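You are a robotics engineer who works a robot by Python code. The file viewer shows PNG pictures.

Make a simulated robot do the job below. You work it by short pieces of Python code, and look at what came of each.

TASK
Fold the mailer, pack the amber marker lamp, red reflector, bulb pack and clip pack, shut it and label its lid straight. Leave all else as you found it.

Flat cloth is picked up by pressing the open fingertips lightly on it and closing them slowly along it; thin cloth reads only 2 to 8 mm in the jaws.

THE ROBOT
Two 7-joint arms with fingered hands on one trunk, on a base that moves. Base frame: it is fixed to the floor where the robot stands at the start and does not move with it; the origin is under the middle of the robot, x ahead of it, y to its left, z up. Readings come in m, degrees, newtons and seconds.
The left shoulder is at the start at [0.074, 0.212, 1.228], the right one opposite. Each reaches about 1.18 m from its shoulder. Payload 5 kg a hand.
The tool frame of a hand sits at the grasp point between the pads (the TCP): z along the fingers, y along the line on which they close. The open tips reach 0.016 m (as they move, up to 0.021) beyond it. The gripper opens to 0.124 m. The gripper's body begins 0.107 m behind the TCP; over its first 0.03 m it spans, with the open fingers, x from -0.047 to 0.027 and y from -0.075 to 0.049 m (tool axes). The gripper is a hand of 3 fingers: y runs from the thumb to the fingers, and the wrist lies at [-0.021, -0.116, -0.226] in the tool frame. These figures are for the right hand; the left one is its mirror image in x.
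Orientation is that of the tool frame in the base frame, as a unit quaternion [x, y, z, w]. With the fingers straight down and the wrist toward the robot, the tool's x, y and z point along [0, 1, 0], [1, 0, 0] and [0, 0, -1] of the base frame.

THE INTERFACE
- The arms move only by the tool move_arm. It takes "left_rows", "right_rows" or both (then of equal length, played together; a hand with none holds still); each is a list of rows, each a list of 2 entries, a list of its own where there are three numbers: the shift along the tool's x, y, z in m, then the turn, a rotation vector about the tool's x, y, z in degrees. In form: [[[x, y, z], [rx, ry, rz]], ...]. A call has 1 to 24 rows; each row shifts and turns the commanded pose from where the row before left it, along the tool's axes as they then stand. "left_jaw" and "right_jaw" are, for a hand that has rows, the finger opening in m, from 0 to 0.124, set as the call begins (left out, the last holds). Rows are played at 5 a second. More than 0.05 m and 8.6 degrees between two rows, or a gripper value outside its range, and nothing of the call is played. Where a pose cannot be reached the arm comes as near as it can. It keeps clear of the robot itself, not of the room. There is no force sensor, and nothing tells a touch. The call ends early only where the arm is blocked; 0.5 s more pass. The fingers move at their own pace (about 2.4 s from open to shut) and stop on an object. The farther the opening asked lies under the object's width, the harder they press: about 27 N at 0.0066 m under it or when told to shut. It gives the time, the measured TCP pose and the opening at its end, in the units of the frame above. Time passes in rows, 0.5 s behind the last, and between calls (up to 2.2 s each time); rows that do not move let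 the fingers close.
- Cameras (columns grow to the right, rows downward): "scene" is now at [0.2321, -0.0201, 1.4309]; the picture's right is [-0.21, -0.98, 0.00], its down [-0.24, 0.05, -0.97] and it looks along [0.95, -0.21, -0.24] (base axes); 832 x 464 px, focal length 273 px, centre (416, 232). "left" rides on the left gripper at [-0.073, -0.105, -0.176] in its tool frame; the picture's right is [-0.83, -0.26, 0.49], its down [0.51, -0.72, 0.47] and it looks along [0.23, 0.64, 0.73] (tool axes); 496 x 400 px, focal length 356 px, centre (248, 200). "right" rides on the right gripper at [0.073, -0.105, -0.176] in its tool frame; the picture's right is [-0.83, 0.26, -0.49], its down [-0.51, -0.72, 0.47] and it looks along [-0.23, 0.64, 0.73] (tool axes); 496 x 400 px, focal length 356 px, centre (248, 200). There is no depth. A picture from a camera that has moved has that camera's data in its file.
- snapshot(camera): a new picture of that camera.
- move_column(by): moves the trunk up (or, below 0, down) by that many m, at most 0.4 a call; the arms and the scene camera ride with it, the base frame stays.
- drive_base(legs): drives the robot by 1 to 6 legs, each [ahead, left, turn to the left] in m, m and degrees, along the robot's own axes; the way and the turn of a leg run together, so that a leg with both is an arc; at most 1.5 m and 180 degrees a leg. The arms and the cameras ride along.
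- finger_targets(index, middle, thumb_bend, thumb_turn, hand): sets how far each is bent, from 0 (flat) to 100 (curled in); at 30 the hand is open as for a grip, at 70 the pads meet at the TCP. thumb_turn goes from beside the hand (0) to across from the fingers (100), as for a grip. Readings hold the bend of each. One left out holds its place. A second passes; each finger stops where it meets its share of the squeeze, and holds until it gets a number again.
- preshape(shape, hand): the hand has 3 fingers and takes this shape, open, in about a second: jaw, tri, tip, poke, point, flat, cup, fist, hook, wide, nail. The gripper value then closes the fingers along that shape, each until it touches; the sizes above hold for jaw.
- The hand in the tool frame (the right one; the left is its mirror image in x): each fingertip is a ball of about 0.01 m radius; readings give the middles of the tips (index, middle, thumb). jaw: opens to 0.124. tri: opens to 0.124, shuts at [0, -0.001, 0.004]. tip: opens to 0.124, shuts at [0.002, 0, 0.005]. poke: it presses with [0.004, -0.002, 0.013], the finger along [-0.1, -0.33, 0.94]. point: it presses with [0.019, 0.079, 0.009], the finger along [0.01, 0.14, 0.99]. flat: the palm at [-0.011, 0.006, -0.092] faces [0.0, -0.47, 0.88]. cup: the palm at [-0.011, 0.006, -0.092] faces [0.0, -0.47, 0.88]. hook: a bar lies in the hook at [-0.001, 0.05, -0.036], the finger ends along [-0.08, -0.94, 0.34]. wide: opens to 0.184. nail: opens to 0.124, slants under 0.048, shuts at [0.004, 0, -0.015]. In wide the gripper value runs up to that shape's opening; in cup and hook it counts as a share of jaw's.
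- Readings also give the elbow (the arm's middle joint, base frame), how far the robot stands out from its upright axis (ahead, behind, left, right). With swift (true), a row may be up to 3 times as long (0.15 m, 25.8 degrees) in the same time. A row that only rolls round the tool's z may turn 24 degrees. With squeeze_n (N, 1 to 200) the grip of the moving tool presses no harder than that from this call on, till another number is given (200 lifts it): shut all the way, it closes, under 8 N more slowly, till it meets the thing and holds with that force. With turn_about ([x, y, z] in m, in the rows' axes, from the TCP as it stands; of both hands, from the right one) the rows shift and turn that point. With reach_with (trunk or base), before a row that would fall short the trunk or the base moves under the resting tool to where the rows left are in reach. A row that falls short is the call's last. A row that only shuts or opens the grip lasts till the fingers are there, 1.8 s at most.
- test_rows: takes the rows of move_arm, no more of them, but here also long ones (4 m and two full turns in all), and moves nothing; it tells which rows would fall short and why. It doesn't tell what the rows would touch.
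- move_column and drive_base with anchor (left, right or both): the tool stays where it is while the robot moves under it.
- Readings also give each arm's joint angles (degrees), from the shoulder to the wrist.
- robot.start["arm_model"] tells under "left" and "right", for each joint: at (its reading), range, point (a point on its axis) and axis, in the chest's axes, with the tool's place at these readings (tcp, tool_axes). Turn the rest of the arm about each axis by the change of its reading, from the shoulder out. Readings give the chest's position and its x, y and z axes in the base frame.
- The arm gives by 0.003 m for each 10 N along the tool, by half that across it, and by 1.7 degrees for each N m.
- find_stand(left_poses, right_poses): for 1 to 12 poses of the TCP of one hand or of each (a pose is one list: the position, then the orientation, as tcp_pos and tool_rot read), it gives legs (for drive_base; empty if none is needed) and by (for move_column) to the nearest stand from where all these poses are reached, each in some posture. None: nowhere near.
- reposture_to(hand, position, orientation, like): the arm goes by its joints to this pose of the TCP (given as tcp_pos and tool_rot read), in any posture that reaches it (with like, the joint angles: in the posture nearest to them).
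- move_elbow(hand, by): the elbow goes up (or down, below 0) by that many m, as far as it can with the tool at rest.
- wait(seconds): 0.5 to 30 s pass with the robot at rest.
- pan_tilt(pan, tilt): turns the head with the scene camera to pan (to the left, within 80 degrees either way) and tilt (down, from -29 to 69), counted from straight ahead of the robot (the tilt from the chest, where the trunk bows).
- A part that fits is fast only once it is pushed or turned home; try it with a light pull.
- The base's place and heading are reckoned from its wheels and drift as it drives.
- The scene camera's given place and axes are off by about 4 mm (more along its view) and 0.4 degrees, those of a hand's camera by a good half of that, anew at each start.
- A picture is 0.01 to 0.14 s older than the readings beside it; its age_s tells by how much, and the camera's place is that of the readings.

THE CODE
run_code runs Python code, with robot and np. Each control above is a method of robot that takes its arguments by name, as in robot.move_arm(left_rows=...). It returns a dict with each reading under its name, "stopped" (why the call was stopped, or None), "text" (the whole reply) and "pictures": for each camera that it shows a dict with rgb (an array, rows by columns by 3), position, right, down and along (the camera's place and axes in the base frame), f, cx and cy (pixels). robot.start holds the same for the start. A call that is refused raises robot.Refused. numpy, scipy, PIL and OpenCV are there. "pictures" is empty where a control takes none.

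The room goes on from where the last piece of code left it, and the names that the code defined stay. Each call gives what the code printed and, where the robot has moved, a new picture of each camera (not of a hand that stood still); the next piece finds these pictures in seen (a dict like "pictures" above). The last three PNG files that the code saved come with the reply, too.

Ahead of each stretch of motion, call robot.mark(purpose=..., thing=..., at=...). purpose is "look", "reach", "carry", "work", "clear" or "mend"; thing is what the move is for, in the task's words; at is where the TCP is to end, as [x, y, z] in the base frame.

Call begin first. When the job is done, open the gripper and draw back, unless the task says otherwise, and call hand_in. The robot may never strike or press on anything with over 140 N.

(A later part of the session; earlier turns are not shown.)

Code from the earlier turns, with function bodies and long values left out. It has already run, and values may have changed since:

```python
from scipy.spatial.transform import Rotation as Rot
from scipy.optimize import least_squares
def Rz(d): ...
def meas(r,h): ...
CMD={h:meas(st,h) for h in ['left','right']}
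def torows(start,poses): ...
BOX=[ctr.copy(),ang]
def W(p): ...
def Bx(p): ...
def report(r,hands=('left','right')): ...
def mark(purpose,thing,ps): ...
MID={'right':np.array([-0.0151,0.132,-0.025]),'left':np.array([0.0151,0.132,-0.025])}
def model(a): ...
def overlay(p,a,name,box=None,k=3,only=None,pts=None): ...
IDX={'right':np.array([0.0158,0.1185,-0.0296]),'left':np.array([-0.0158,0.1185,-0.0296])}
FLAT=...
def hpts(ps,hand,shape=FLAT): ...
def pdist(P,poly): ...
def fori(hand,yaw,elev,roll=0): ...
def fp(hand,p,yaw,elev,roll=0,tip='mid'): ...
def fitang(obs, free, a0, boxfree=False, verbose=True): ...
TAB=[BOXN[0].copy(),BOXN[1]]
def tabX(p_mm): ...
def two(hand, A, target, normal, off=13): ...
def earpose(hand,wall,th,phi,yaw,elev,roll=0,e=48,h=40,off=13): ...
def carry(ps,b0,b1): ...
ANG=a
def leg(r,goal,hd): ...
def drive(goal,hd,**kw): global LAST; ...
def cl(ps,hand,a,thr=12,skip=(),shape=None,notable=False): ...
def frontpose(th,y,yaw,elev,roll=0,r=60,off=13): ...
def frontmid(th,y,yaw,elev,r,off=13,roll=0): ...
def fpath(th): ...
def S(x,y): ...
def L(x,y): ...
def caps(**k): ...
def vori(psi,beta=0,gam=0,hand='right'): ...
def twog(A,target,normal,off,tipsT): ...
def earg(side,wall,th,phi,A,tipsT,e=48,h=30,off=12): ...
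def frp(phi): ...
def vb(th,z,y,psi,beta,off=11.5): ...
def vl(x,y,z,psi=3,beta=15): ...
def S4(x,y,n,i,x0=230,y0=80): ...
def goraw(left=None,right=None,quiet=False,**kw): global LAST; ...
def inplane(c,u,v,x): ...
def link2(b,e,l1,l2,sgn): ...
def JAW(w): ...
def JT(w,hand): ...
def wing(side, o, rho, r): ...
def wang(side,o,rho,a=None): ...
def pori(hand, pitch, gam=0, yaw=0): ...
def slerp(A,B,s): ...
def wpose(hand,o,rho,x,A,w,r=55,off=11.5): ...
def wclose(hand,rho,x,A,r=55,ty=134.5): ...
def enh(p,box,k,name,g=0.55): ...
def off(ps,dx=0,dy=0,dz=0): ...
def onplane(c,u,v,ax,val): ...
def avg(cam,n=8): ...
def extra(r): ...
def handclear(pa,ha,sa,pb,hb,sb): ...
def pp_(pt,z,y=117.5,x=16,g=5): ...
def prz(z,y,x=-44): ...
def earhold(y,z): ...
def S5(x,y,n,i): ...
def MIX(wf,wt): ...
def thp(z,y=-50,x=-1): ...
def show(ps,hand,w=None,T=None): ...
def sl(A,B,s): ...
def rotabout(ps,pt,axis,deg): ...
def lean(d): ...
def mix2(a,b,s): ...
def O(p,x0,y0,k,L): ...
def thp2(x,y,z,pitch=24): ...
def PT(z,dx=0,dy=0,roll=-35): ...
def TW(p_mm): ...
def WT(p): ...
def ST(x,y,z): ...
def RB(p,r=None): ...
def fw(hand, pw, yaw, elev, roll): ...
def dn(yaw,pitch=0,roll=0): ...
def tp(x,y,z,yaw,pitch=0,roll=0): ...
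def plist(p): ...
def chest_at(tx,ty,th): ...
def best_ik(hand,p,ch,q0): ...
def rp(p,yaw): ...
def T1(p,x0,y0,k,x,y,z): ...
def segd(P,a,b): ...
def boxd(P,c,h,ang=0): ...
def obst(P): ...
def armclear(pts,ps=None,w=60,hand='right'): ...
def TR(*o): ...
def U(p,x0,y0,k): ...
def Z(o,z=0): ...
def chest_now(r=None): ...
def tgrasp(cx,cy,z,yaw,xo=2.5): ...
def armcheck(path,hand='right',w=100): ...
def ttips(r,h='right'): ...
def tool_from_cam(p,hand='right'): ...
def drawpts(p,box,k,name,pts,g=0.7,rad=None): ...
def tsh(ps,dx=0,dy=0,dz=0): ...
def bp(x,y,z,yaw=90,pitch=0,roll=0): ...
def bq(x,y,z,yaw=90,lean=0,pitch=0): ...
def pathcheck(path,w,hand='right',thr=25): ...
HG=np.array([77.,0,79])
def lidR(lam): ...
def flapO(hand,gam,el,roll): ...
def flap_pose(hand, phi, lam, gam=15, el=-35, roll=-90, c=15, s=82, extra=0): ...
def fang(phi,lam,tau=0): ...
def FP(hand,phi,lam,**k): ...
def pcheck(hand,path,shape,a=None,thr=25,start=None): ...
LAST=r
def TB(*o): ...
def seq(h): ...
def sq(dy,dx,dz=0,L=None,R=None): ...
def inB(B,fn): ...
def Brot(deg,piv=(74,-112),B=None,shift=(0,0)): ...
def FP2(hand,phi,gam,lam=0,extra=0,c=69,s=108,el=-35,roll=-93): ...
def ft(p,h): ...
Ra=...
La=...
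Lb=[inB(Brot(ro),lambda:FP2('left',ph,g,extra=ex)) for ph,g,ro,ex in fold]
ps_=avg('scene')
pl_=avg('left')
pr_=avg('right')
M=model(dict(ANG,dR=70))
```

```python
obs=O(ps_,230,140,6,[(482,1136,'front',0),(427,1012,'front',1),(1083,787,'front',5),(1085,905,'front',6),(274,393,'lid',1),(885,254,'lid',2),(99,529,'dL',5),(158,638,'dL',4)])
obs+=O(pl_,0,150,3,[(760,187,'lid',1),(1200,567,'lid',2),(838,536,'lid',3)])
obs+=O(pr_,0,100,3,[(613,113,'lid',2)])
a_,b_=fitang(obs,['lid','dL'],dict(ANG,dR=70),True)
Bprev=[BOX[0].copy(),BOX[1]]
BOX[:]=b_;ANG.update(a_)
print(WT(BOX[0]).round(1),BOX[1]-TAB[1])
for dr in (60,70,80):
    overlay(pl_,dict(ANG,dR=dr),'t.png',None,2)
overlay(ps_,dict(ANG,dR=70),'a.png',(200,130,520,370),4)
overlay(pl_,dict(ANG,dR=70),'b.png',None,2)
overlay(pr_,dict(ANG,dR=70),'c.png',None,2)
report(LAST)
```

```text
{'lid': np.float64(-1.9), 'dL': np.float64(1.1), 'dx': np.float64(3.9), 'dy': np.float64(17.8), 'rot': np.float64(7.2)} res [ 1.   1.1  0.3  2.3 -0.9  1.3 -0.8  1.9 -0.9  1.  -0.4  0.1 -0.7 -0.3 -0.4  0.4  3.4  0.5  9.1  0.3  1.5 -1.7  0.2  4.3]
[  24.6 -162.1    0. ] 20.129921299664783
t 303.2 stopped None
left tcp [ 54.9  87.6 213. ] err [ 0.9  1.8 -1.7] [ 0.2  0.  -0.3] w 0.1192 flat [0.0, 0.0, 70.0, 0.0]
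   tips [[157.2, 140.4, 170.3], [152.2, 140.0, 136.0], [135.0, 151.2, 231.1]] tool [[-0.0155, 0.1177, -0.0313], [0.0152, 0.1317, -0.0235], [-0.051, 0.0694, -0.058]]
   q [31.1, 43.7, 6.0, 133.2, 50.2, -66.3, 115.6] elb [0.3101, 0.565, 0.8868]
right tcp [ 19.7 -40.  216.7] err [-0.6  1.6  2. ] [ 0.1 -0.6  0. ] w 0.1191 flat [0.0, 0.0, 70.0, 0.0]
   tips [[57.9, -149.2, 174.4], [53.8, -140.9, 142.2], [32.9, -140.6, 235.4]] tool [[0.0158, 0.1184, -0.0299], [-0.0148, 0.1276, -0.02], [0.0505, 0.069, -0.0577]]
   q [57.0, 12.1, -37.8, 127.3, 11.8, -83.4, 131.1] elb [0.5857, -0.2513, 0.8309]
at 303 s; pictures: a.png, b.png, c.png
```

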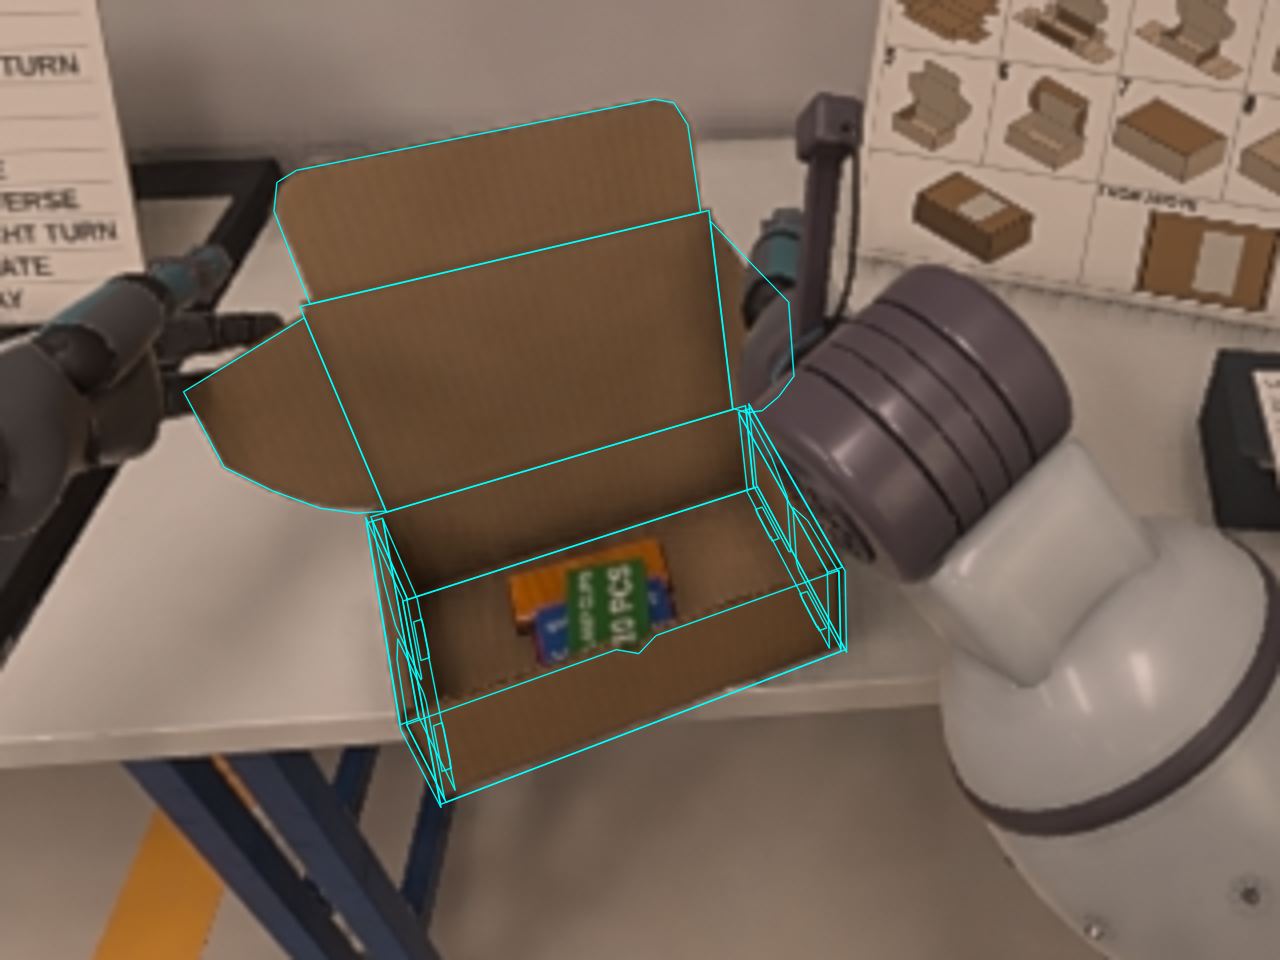

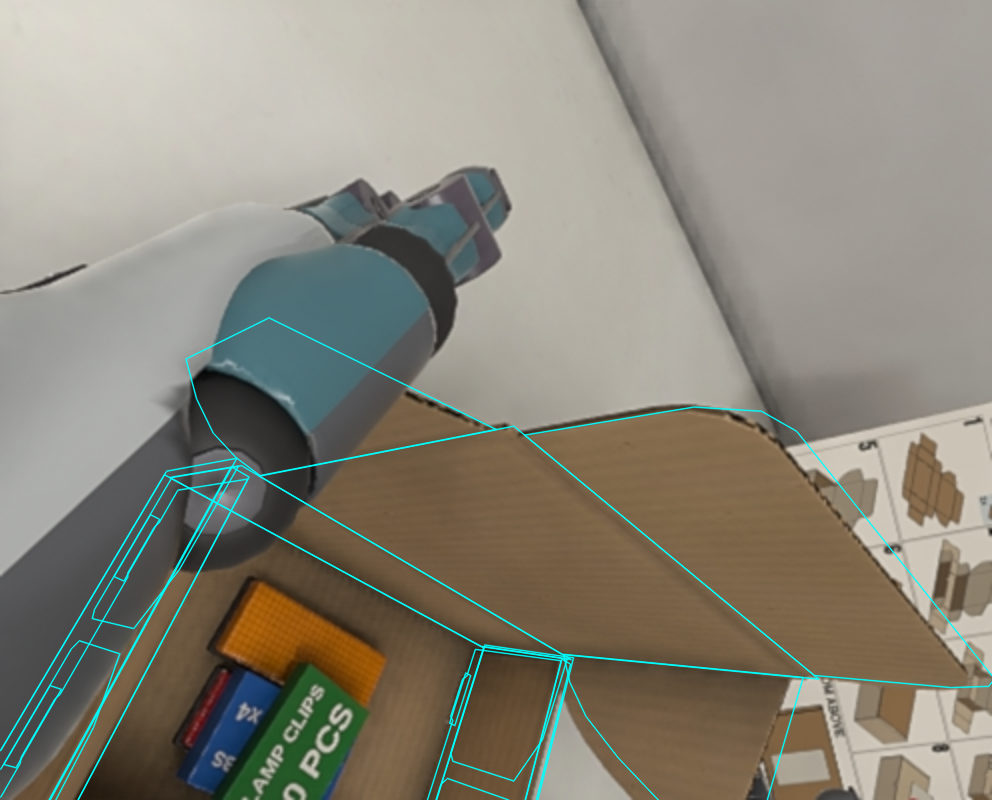

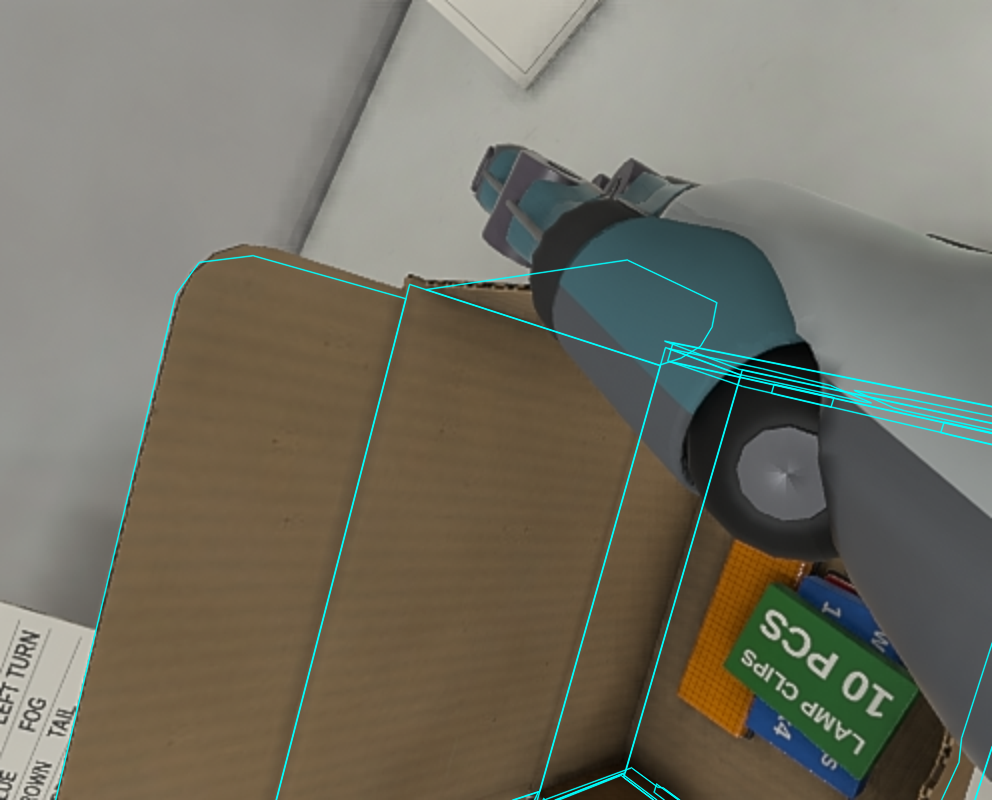

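```python
for dr in (75,80,85,90):
    print(dr,cl(meas(LAST,'right'),'right',dict(ANG,dR=dr),15))
print(cl(meas(LAST,'left'),'left',dict(ANG),20))
for h in ('left','right'):
    H=hpts(meas(LAST,h),h,FLAT)
    for k,(P,r_) in H.items(): print(h,k,P[0].round(),P[-1].round())
overlay(pr_,dict(ANG,dR=84),'c.png',(150,100,350,250),5,only=['dR','lid'])
overlay(pl_,dict(ANG,dR=84),'b.png',(250,280,496,400),5,only=['dR','lid'])
enh(ps_,(170,170,310,290),8,'a.png',0.5)
```

```text
75 [(-8, 'mid', 'dR'), (-5, 'idx', 'dR')]
80 [(-3, 'mid', 'dR'), (-2, 'idx', 'dR')]
85 [(2, 'mid', 'dR'), (3, 'idx', 'dR')]
90 [(7, 'mid', 'dR'), (8, 'idx', 'dR')]
[(-12, 'mid', 'dL'), (-8, 'palmA', 'dL'), (5, 'idx', 'dL'), (5, 'palmB', 'dL')]
left mid [152. 141. 136.] [ 80. 167. 192.]
left idx [158. 139. 170.] [ 89. 163. 217.]
left thumb [135. 150. 231.] [ 29. 185. 278.]
left palmA [ 71. 171. 195.] [-15. 224. 261.]
left palmB [ 83. 169. 222.] [ -5. 221. 277.]
left wrist [-35. 241. 275.] [-74. 285. 310.]
left cam [ -9. 229. 373.] [-17. 238. 384.]
right mid [  52. -147.  141.] [ -18. -115.  197.]
right idx [  58. -149.  174.] [  -8. -118.  221.]
right thumb [  34. -140.  236.] [-66. -92. 282.]
right palmA [ -27. -111.  200.] [-125.  -89.  266.]
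right palmB [ -17. -118.  227.] [-116.  -94.  282.]
right wrist [-152.  -87.  280.] [-210.  -91.  315.]
right cam [-124.  -96.  378.] [-136.  -97.  389.]
at 303 s; pictures: c.png, b.png, a.png
```

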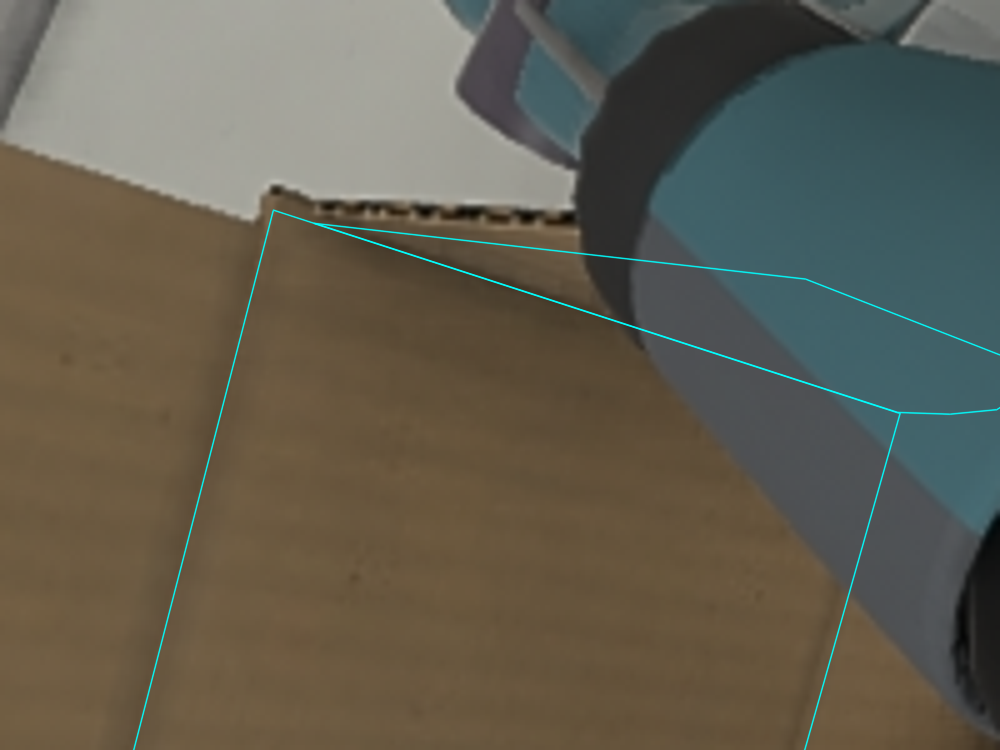

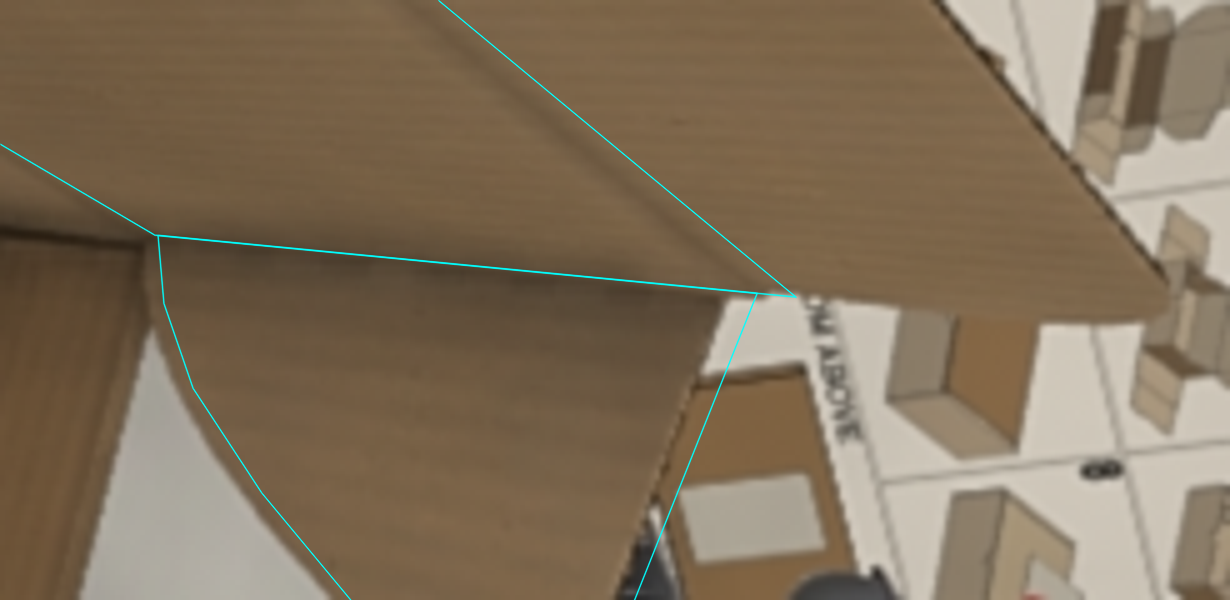

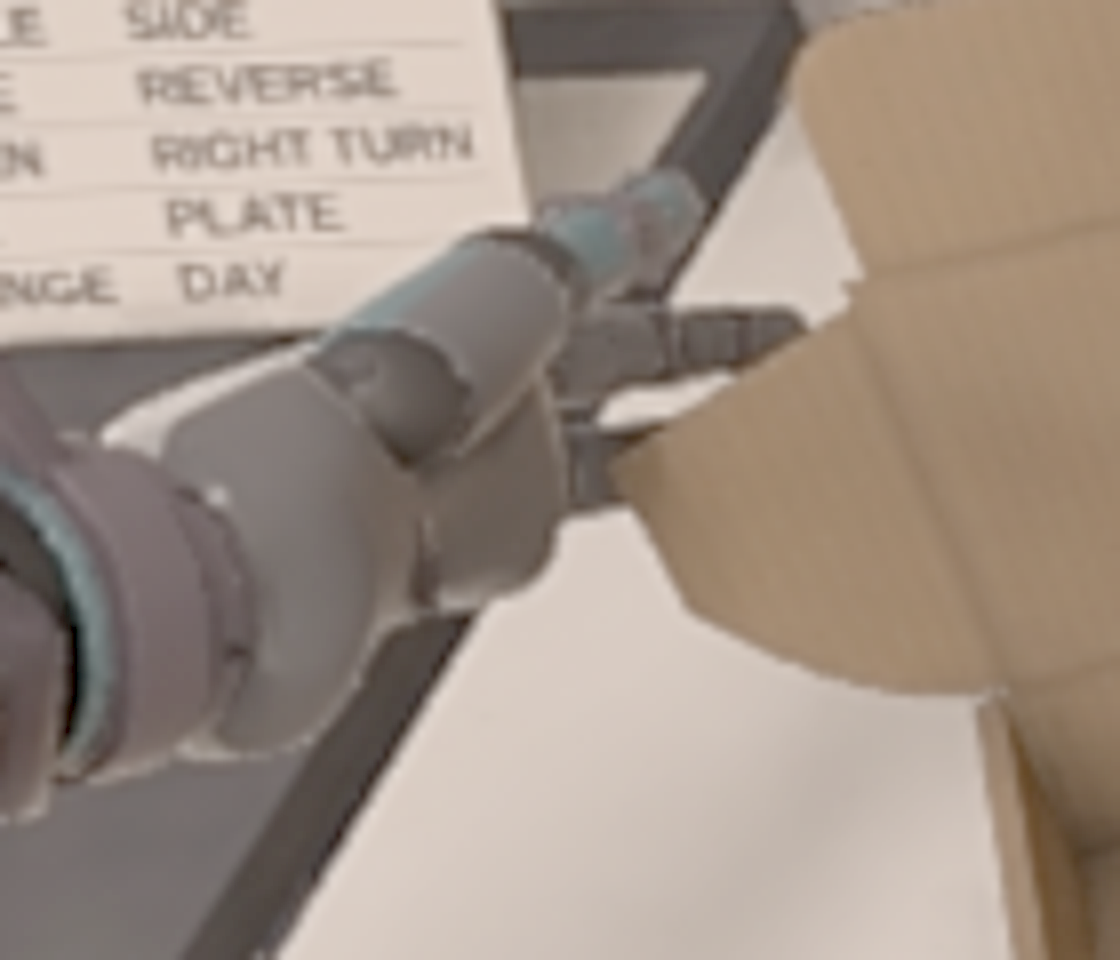

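```python
ANG['dR']=79
B3=[BOX[0].copy(),BOX[1]]
# better finger model: bases lie about 16 mm behind the palm plane
nb=np.array([0,0.47,-0.88])
FLAT2=dict(FLAT)
for k,d in (('mid',0.018),('idx',0.018),('palmA',0.016),('palmB',0.016)):
    a,b,r0,r1=FLAT[k]
    if k in('mid','idx'): FLAT2[k]=(a,list(np.array(b)+nb*d),r0,r1)
    else: FLAT2[k]=(list(np.array(a)+nb*d),list(np.array(b)+nb*0.012),r0,r1)
def ypr(h,ps):
    f=lambda x:Rot.from_matrix(fori(h,*x).T@ps[1]).as_rotvec()
    return least_squares(f,[0,-35,-93]).x.round(1)
print(ypr('left',CMD['left']),ypr('right',CMD['right']))
tl=Bx(CMD['left'][0]+CMD['left'][1]@MID['left'])*1000;tr_=Bx(CMD['right'][0]+CMD['right'][1]@MID['right'])*1000
print(tl,tr_)
yl,el_,rl=ypr('left',CMD['left']);yr,er_,rr_=ypr('right',CMD['right'])
def Eedge(phi): return np.array([80-66*np.sin(np.radians(phi)),110+66*np.cos(np.radians(phi)),0])
d0=Rz(-yl)@(Eedge(1)-tl*[1,1,0])
def Lp(phi,yaw,ex,kick=0,z=130): 
    p=Eedge(phi)-Rz(yaw)@d0+[-kick,-ex,z];return fp('left',p,yaw,el_,rl)
R1=[fp('right',p,y,er_,rr_) for p,y in (((57,-149,138),yr+7),((68,-146,137),yr+14),((80,-137,136),yr+16),((84,-125,136),yr+16),((84,-122,136),yr+16))]
L1=[Lp(1,yl,-1,0,tl[2]-3),Lp(1,yl,-1,0,tl[2]-6),Lp(1,yl,0),Lp(3,yl,0),Lp(8,yl,1)]
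L1+=[Lp(16,yl,3),Lp(26,yl+1,4),Lp(38,yl+4,3)];R1+=[R1[-1]]*3
L2=[Lp(50,yl+9,2),Lp(62,yl+14,1),Lp(72,yl+18,0),Lp(78,yl+20,0)]
for p,ph in zip(L1+L2,[1,1,1,3,8,16,26,38,50,62,72,78]):
    print(ph,(Bx(p[0]+p[1]@MID['left'])*1000).round(),cl(p,'left',dict(ANG,dL=ph),10,shape=FLAT2),handclear(p,'left',FLAT2,R1[-1],'right',FLAT2))
for p in R1[:5]: print(cl(p,'right',dict(ANG,dR=70),10,shape=FLAT2),cl(p,'right',dict(ANG,dR=85),10,shape=FLAT2))
t=robot.test_rows(left_rows=torows(CMD['left'],L1+L2),right_rows=torows(CMD['right'],R1+[R1[-1]]*4));print(t['text'])
print(np.abs(np.array(torows(CMD['left'],L1+L2))).max(0),np.abs(np.array(torows(CMD['right'],R1))).max(0))
```

```text
[-19.2 -35.  -93. ] [-25.2 -35.  -93. ]
[151.78297831 140.03524963 138.68567986] [  52.26281855 -148.7537807   138.68567986]
1 [152. 141. 136.] [(-6, 'palmA', 'dL'), (-3, 'mid', 'dL'), (9, 'palmB', 'dL')] [(249, 'idx', 'idx'), (252, 'mid', 'mid'), (253, 'idx', 'mid')]
1 [152. 141. 133.] [(-6, 'palmA', 'dL'), (-3, 'mid', 'dL'), (7, 'palmB', 'dL'), (9, 'idx', 'dL')] [(249, 'idx', 'idx'), (252, 'idx', 'mid'), (252, 'mid', 'mid')]
1 [152. 140. 130.] [(-7, 'palmA', 'dL'), (-4, 'mid', 'dL'), (4, 'palmB', 'dL'), (7, 'idx', 'dL')] [(248, 'idx', 'idx'), (251, 'idx', 'mid'), (251, 'mid', 'mid')]
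3 [149. 140. 130.] [(-7, 'palmA', 'dL'), (-4, 'mid', 'dL'), (4, 'palmB', 'dL'), (7, 'idx', 'dL')] [(248, 'idx', 'idx'), (250, 'idx', 'mid'), (250, 'mid', 'mid')]
8 [144. 138. 130.] [(-8, 'palmA', 'dL'), (-5, 'mid', 'dL'), (3, 'palmB', 'dL'), (6, 'idx', 'dL')] [(245, 'idx', 'idx'), (247, 'idx', 'mid'), (247, 'mid', 'mid')]
16 [135. 134. 130.] [(-10, 'palmA', 'dL'), (-6, 'mid', 'dL'), (2, 'palmB', 'dL'), (4, 'idx', 'dL')] [(239, 'idx', 'idx'), (241, 'idx', 'mid'), (242, 'mid', 'mid')]
26 [125. 131. 130.] [(-10, 'palmA', 'dL'), (-7, 'mid', 'dL'), (1, 'palmB', 'dL'), (3, 'idx', 'dL')] [(234, 'idx', 'idx'), (235, 'thumb', 'thumb'), (236, 'idx', 'mid')]
38 [115. 128. 130.] [(-10, 'palmA', 'dL'), (-6, 'mid', 'dL'), (1, 'palmB', 'dL'), (2, 'idx', 'dL')] [(224, 'thumb', 'thumb'), (230, 'idx', 'idx'), (232, 'idx', 'mid')]
50 [107. 126. 130.] [(-9, 'palmA', 'dL'), (-5, 'mid', 'dL'), (1, 'idx', 'dL'), (1, 'palmB', 'dL'), (7, 'thumb', 'dL')] [(210, 'thumb', 'thumb'), (227, 'thumb', 'wrist'), (228, 'idx', 'idx')]
62 [101. 123. 130.] [(-8, 'palmA', 'dL'), (-5, 'mid', 'dL'), (0, 'idx', 'dL'), (1, 'palmB', 'dL'), (3, 'thumb', 'dL'), (5, 'thumb', 'lid')] [(195, 'thumb', 'thumb'), (210, 'thumb', 'wrist'), (210, 'wrist', 'wrist')]
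72 [ 98. 119. 130.] [(-7, 'palmA', 'dL'), (-4, 'mid', 'dL'), (-1, 'idx', 'dL'), (-1, 'thumb', 'dL'), (0, 'thumb', 'lid'), (1, 'palmB', 'dL')] [(181, 'thumb', 'thumb'), (191, 'wrist', 'wrist'), (197, 'thumb', 'wrist')]
78 [ 96. 115. 130.] [(-7, 'palmA', 'dL'), (-5, 'thumb', 'dL'), (-4, 'mid', 'dL'), (-3, 'thumb', 'lid'), (-2, 'idx', 'dL'), (-2, 'mid', 'lid')] [(173, 'thumb', 'thumb'), (180, 'wrist', 'wrist'), (188, 'thumb', 'wrist')]
[(2, 'mid', 'dR'), (3, 'idx', 'dR')] []
[(4, 'mid', 'dR'), (6, 'idx', 'dR')] []
[(-2, 'mid', 'dR'), (1, 'idx', 'dR')] []
[(-11, 'mid', 'dR'), (-9, 'idx', 'dR'), (5, 'mid', 'lid'), (5, 'thumb', 'dR'), (6, 'idx', 'lid'), (7, 'palmA', 'dR')] [(2, 'mid', 'dR'), (4, 'idx', 'dR'), (5, 'mid', 'lid'), (6, 'idx', 'lid'), (6, 'palmA', 'dR'), (7, 'thumb', 'dR')]
[(-11, 'idx', 'dR'), (-11, 'mid', 'dR'), (3, 'idx', 'lid'), (3, 'mid', 'lid'), (3, 'thumb', 'dR'), (8, 'palmA', 'dR')] [(-1, 'mid', 'dR'), (1, 'idx', 'dR'), (3, 'idx', 'lid'), (3, 'mid', 'lid'), (5, 'palmA', 'dR'), (5, 'thumb', 'dR')]
every row is in reach
left fingertips at the last pose, as now bent (base frame): [[0.895, 0.371, 0.984], [0.891, 0.367, 0.95], [0.871, 0.36, 1.044]]
right fingertips at the last pose, as now bent (base frame): [[1.004, 0.158, 0.991], [0.995, 0.162, 0.958], [0.98, 0.146, 1.052]]
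[[0.00448308 0.00871941 0.0104437 ]
 [4.09014712 2.63079992 1.16171781]] [[0.00312309 0.00443445 0.01183538]
 [5.72620597 3.68311989 1.62640494]]
at 303 s; pictures: scene
```

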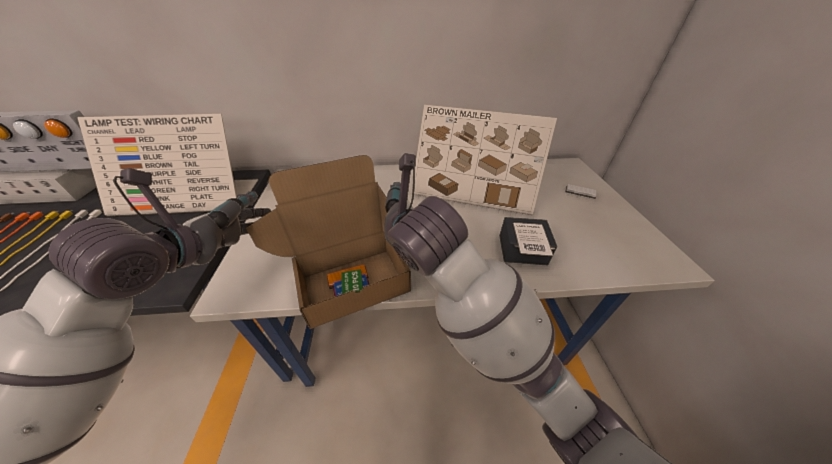

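```python
R1=[fp('right',p,y,er_,rr_) for p,y in (((57,-149,138),yr+7),((68,-146,137),yr+14),((80,-137,136),yr+16),((84,-125,136),yr+16),((84,-120,136),yr+16))]
L1=[Lp(1,yl,-1,0,tl[2]-2),Lp(1,yl,-1,0,tl[2]-4),Lp(1,yl,0,0,132),Lp(3,yl,0,0,132),Lp(8,yl,1,0,132),Lp(16,yl,3,0,132),Lp(26,yl+1,4,0,132),Lp(38,yl+4,3,0,132)];R1+=[R1[-1]]*3
mark('work','mailer dust flaps',L1[-1])
r=goraw(left=L1,right=R1)
ps_=avg('scene');pl_=avg('left');pr_=avg('right')
a=dict(ANG,dR=85,dL=38)
overlay(ps_,a,'a.png',(200,130,520,370),4)
overlay(pl_,a,'b.png',None,2)
overlay(pr_,a,'c.png',None,2)
```

```text
t 305.3 stopped None
left tcp [ 22.9  69.7 207.4] err [ 2.1  2.3 -0.6] [-0.3  0.1  0.1] w 0.1192 flat [0.0, 0.0, 70.0, 0.0]
   tips [[121.3, 130.2, 165.8], [116.5, 131.7, 131.3], [97.9, 138.9, 226.5]] tool [[-0.0155, 0.1177, -0.0313], [0.0157, 0.1323, -0.0254], [-0.051, 0.0694, -0.058]]
   q [29.8, 39.9, 3.3, 139.0, 39.8, -70.6, 122.3] elb [0.3054, 0.5385, 0.8651]
right tcp [ 24.4 -27.7 214.2] err [ 0.6 -1.9  2.2] [-0.5 -0.1 -0.1] w 0.0 flat [0.0, 0.0, 70.0, 0.0]
   tips [[91.0, -125.3, 172.8], [83.5, -125.1, 139.1], [63.4, -121.3, 233.3]] tool [[0.0169, 0.1201, -0.0312], [-0.0149, 0.1329, -0.0272], [0.0505, 0.069, -0.0577]]
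   q [59.6, 16.3, -36.1, 123.1, 30.1, -74.8, 119.8] elb [0.605, -0.287, 0.8482]
at 306 s; pictures: scene, right, left, a.png, b.png, c.png
```

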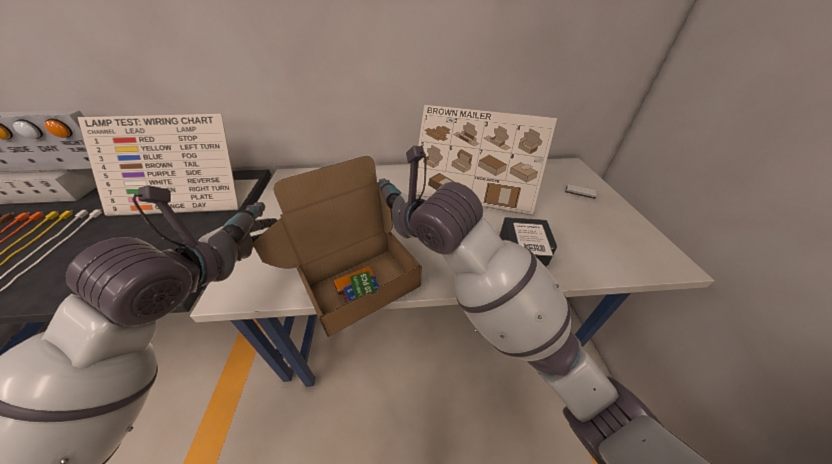

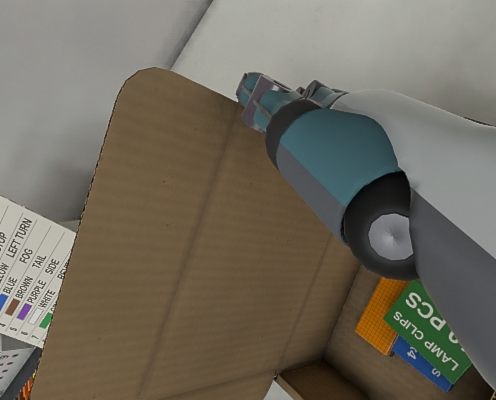

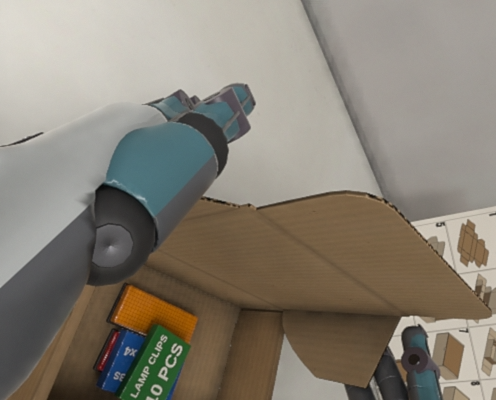

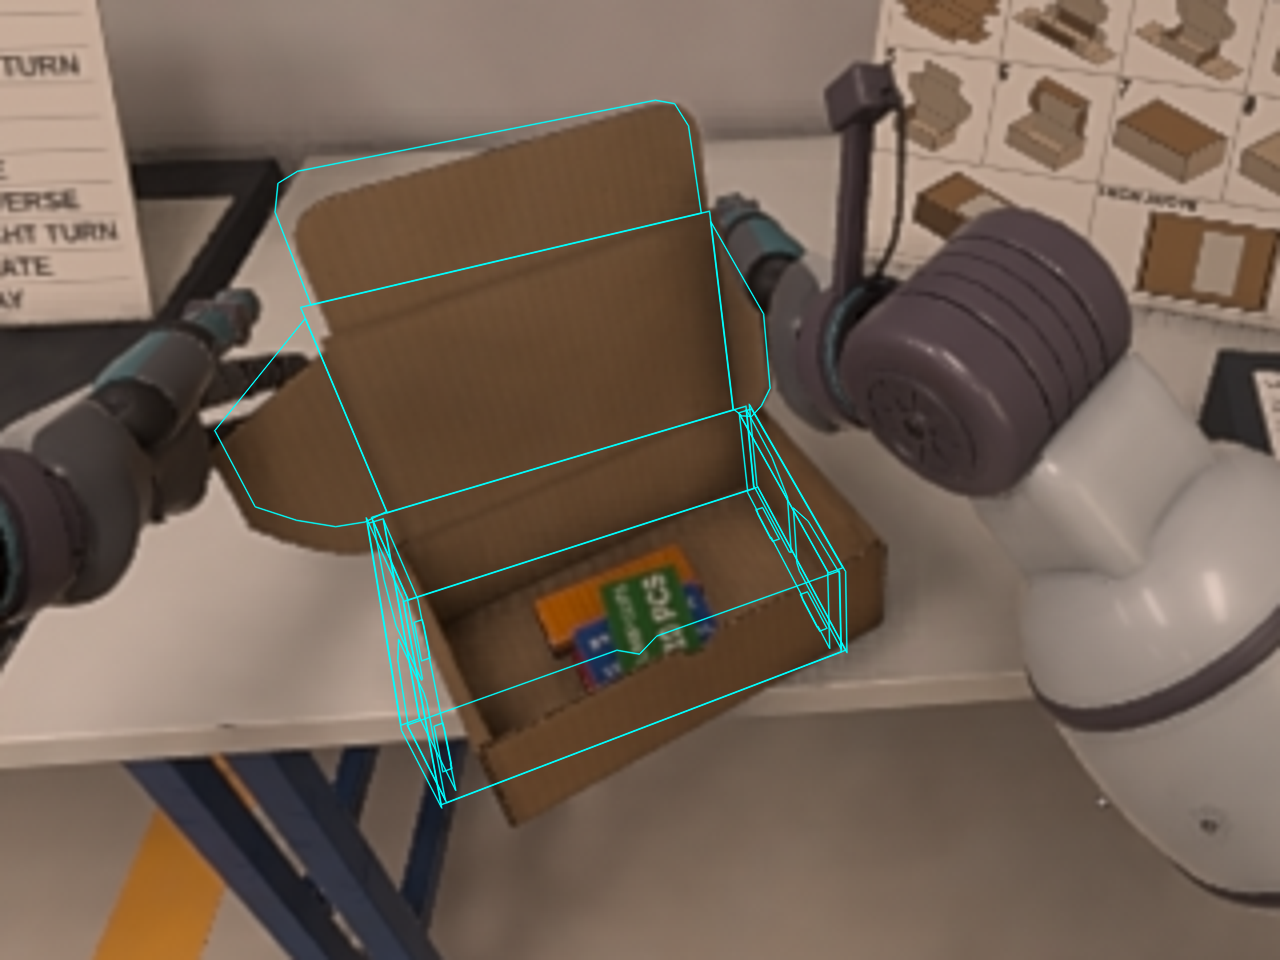

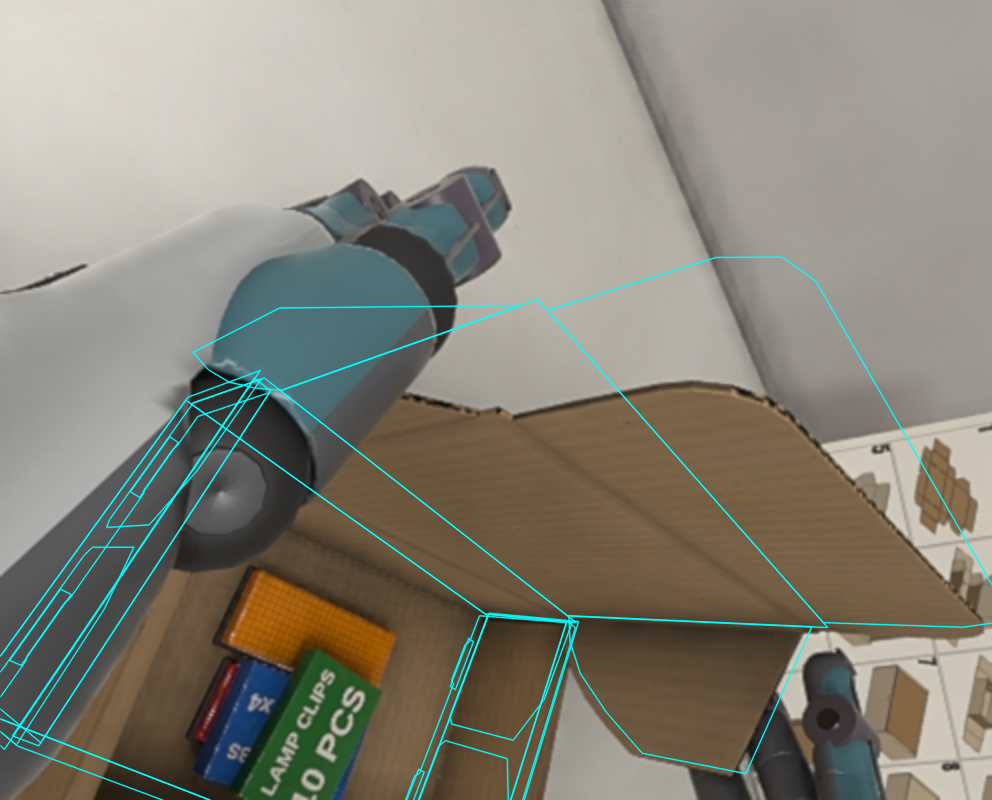

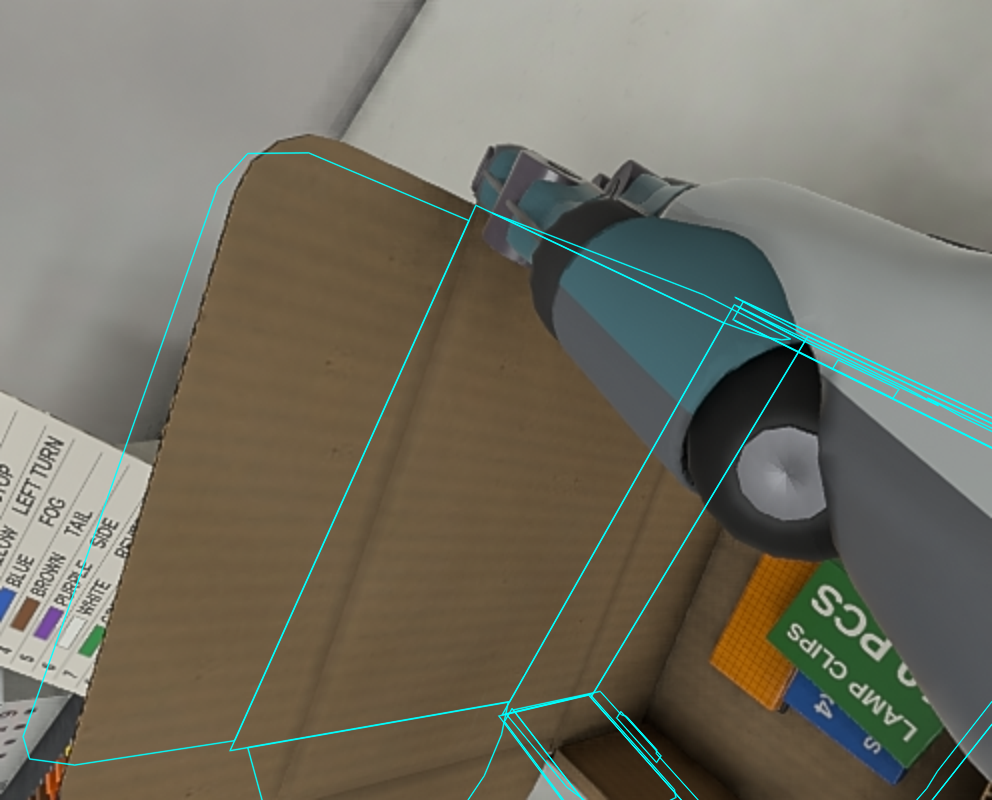

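```python
enh(ps_,(230,140,430,340),6,'a.png',0.6)
enh(pl_,(0,150,496,400),3,'b.png',0.7)
enh(pr_,(0,50,496,400),3,'c.png',0.7)
```

```text
at 306 s; pictures: a.png, b.png, c.png
```

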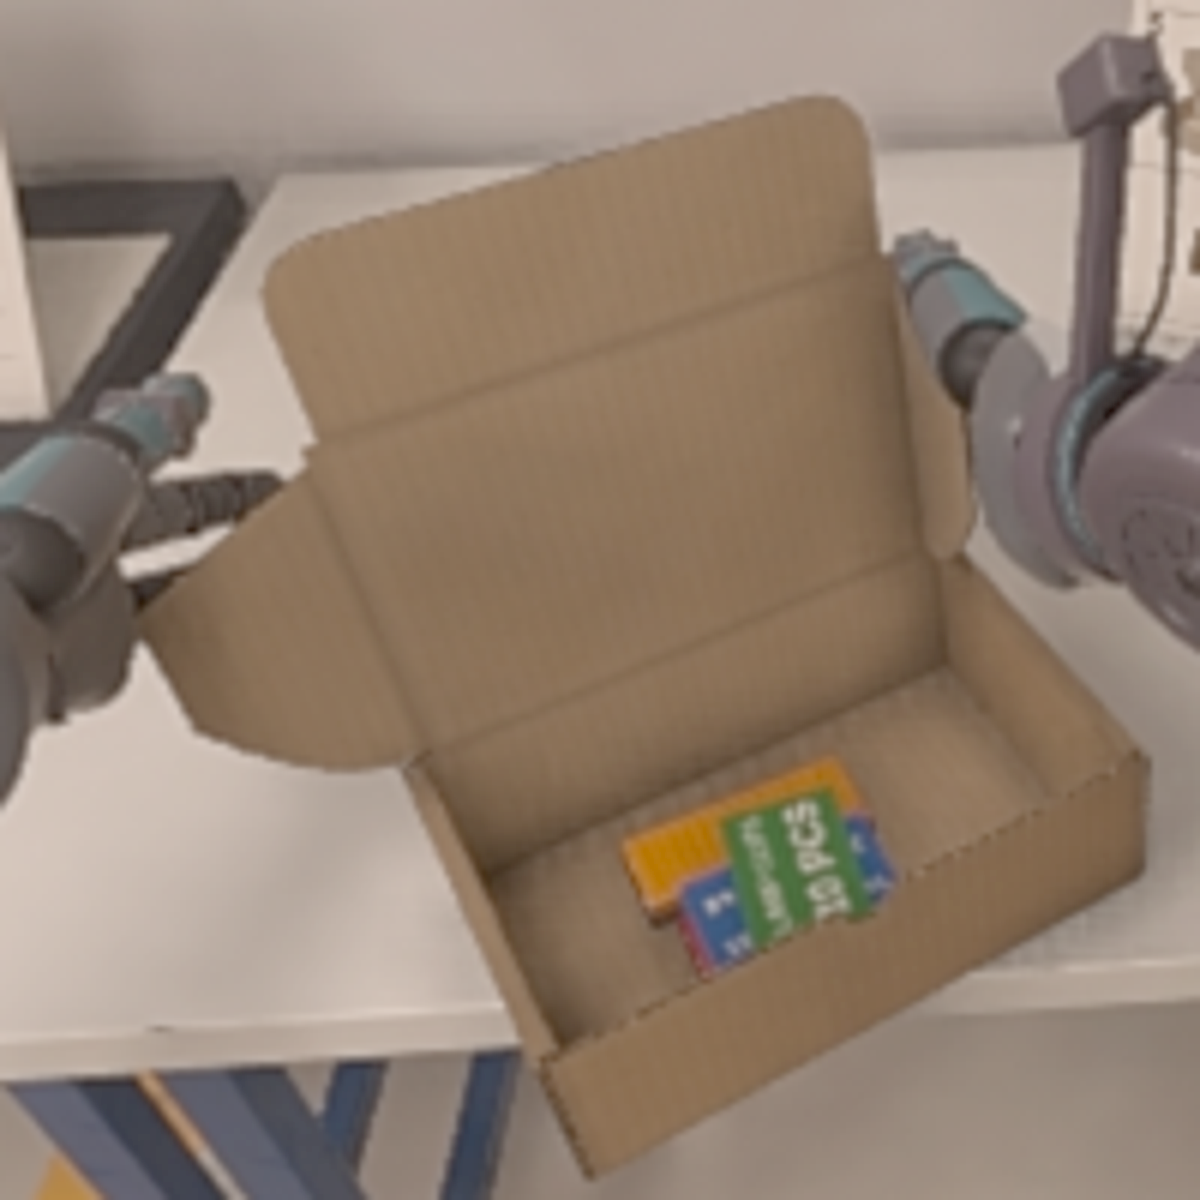

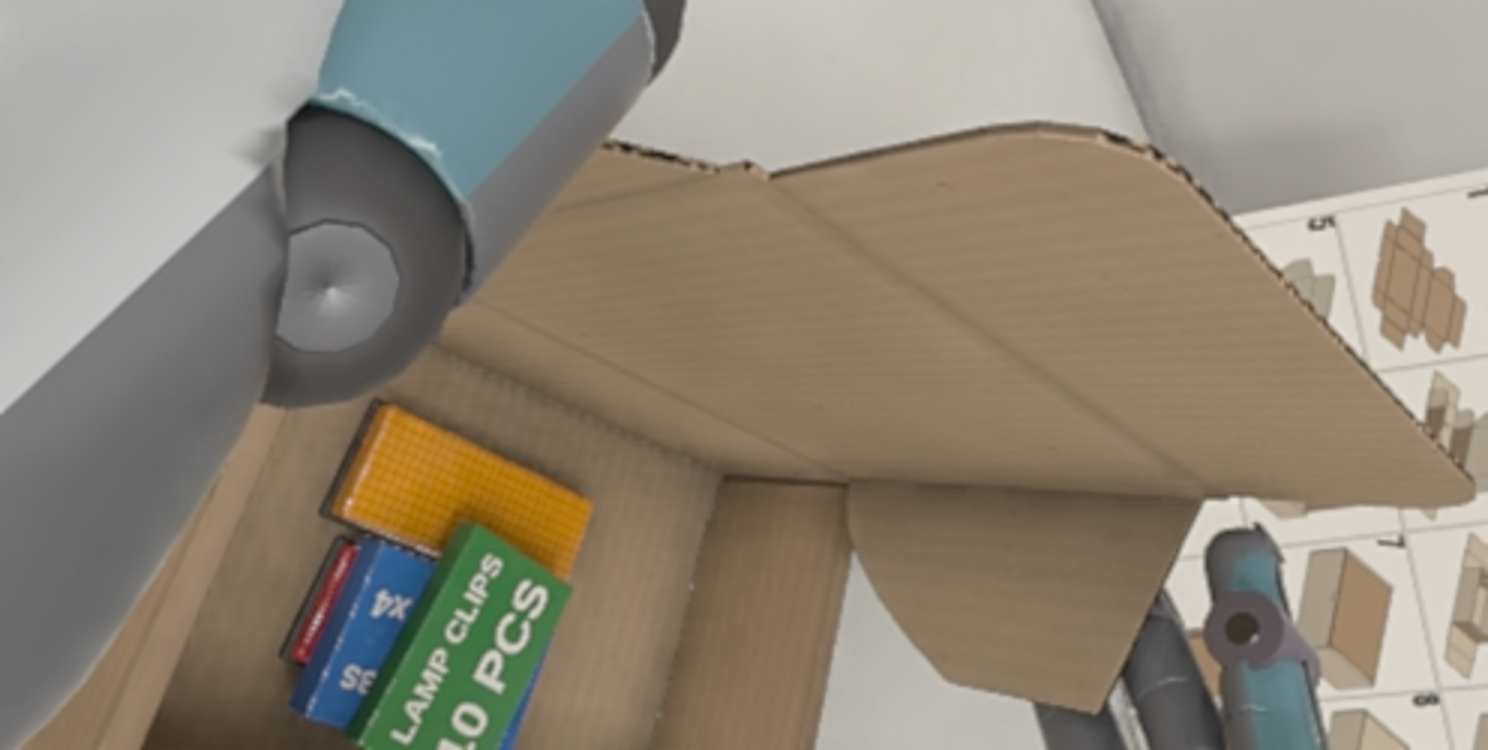

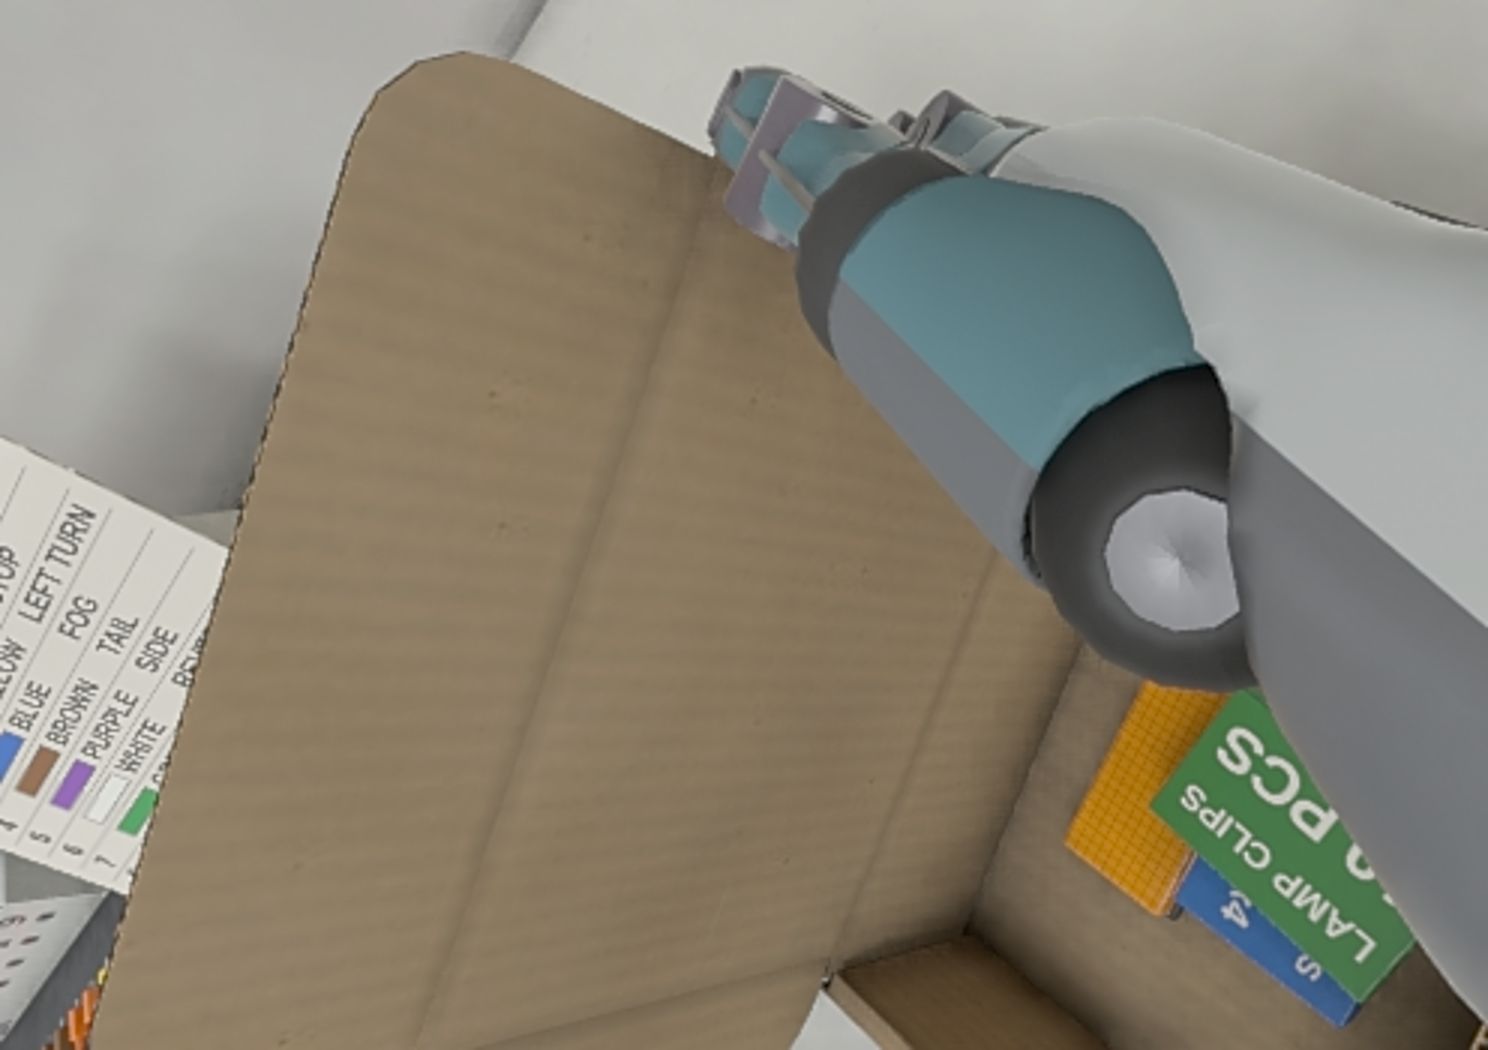

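```python
obs=O(ps_,230,140,6,[(592,1180,'front',0),(543,1062,'front',1),(1147,757,'front',5),(1145,875,'front',6),(304,450,'lid',1),(893,256,'lid',2),(135,620,'dL',5),(195,727,'dL',4)])
obs+=O(pl_,0,150,3,[(750,163,'lid',1),(1228,497,'lid',2),(848,483,'lid',3),(1103,713,'dR',5),(947,679,'dR',4)])
obs+=O(pr_,0,50,3,[(828,968,'lid',0)])
a_,b_=fitang(obs,['lid','dL','dR'],dict(ANG,dR=85),True)
BOX[:]=b_;ANG.update(a_);B4=[BOX[0].copy(),BOX[1]]
print(WT(BOX[0]).round(1),BOX[1]-TAB[1])
overlay(ps_,ANG,'a.png',(200,130,520,370),4)
overlay(pl_,ANG,'b.png',None,2)
overlay(pr_,ANG,'c.png',None,2)
report(LAST)
print(cl(meas(LAST,'left'),'left',ANG,15,shape=FLAT2),cl(meas(LAST,'right'),'right',ANG,15,shape=FLAT2))
print([WT(W(np.array(q)/1000)).round() for q in model(ANG)['base']])
```

```text
{'lid': np.float64(-0.8), 'dL': np.float64(8.3), 'dR': np.float64(100.8), 'dx': np.float64(-16.0), 'dy': np.float64(-16.0), 'rot': np.float64(9.0)} res [-0.5  1.8 -0.8  2.4 -1.6  1.6 -1.6  2.2 -1.6  1.4 -0.3  0.3 -1.9  0.6 -1.4  1.5  2.4  0.2  5.   1.9  2.2 -2.6  0.3 -0.7  0.8 -0.8  1.6  0.3]
[  15.1 -182.6    0. ] 29.172036855151728
t 305.3 stopped None
left tcp [ 51.9  78.5 207.4] err [ 2.4  2.  -0.6] [-0.3  0.1  0.1] w 0.1192 flat [0.0, 0.0, 70.0, 0.0]
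   tips [[158.6, 122.8, 165.8], [154.0, 125.0, 131.3], [136.8, 135.1, 226.5]] tool [[-0.0155, 0.1177, -0.0313], [0.0157, 0.1323, -0.0254], [-0.051, 0.0694, -0.058]]
   q [29.8, 39.9, 3.3, 139.0, 39.8, -70.6, 122.3] elb [0.3054, 0.5385, 0.8651]
right tcp [ 38.  -17.9 214.2] err [ 0.3 -1.9  2.2] [-0.5 -0.1 -0.1] w 0.0 flat [0.0, 0.0, 70.0, 0.0]
   tips [[88.5, -124.7, 172.8], [81.1, -123.4, 139.1], [61.9, -116.4, 233.3]] tool [[0.0169, 0.1201, -0.0312], [-0.0149, 0.1329, -0.0272], [0.0505, 0.069, -0.0577]]
   q [59.6, 16.3, -36.1, 123.1, 30.1, -74.8, 119.8] elb [0.605, -0.287, 0.8482]
[(-11, 'palmA', 'dL'), (9, 'mid', 'dL'), (11, 'palmB', 'dL')] [(1, 'idx', 'dR'), (1, 'idx', 'lid'), (1, 'mid', 'dR'), (1, 'mid', 'lid'), (6, 'palmA', 'dR'), (6, 'thumb', 'dR')]
[array([-112., -114.,    0.]), array([ 23., -39.,   0.]), array([ 142., -252.,    0.]), array([   7., -327.,    0.])]
at 306 s; pictures: a.png, b.png, c.png
```

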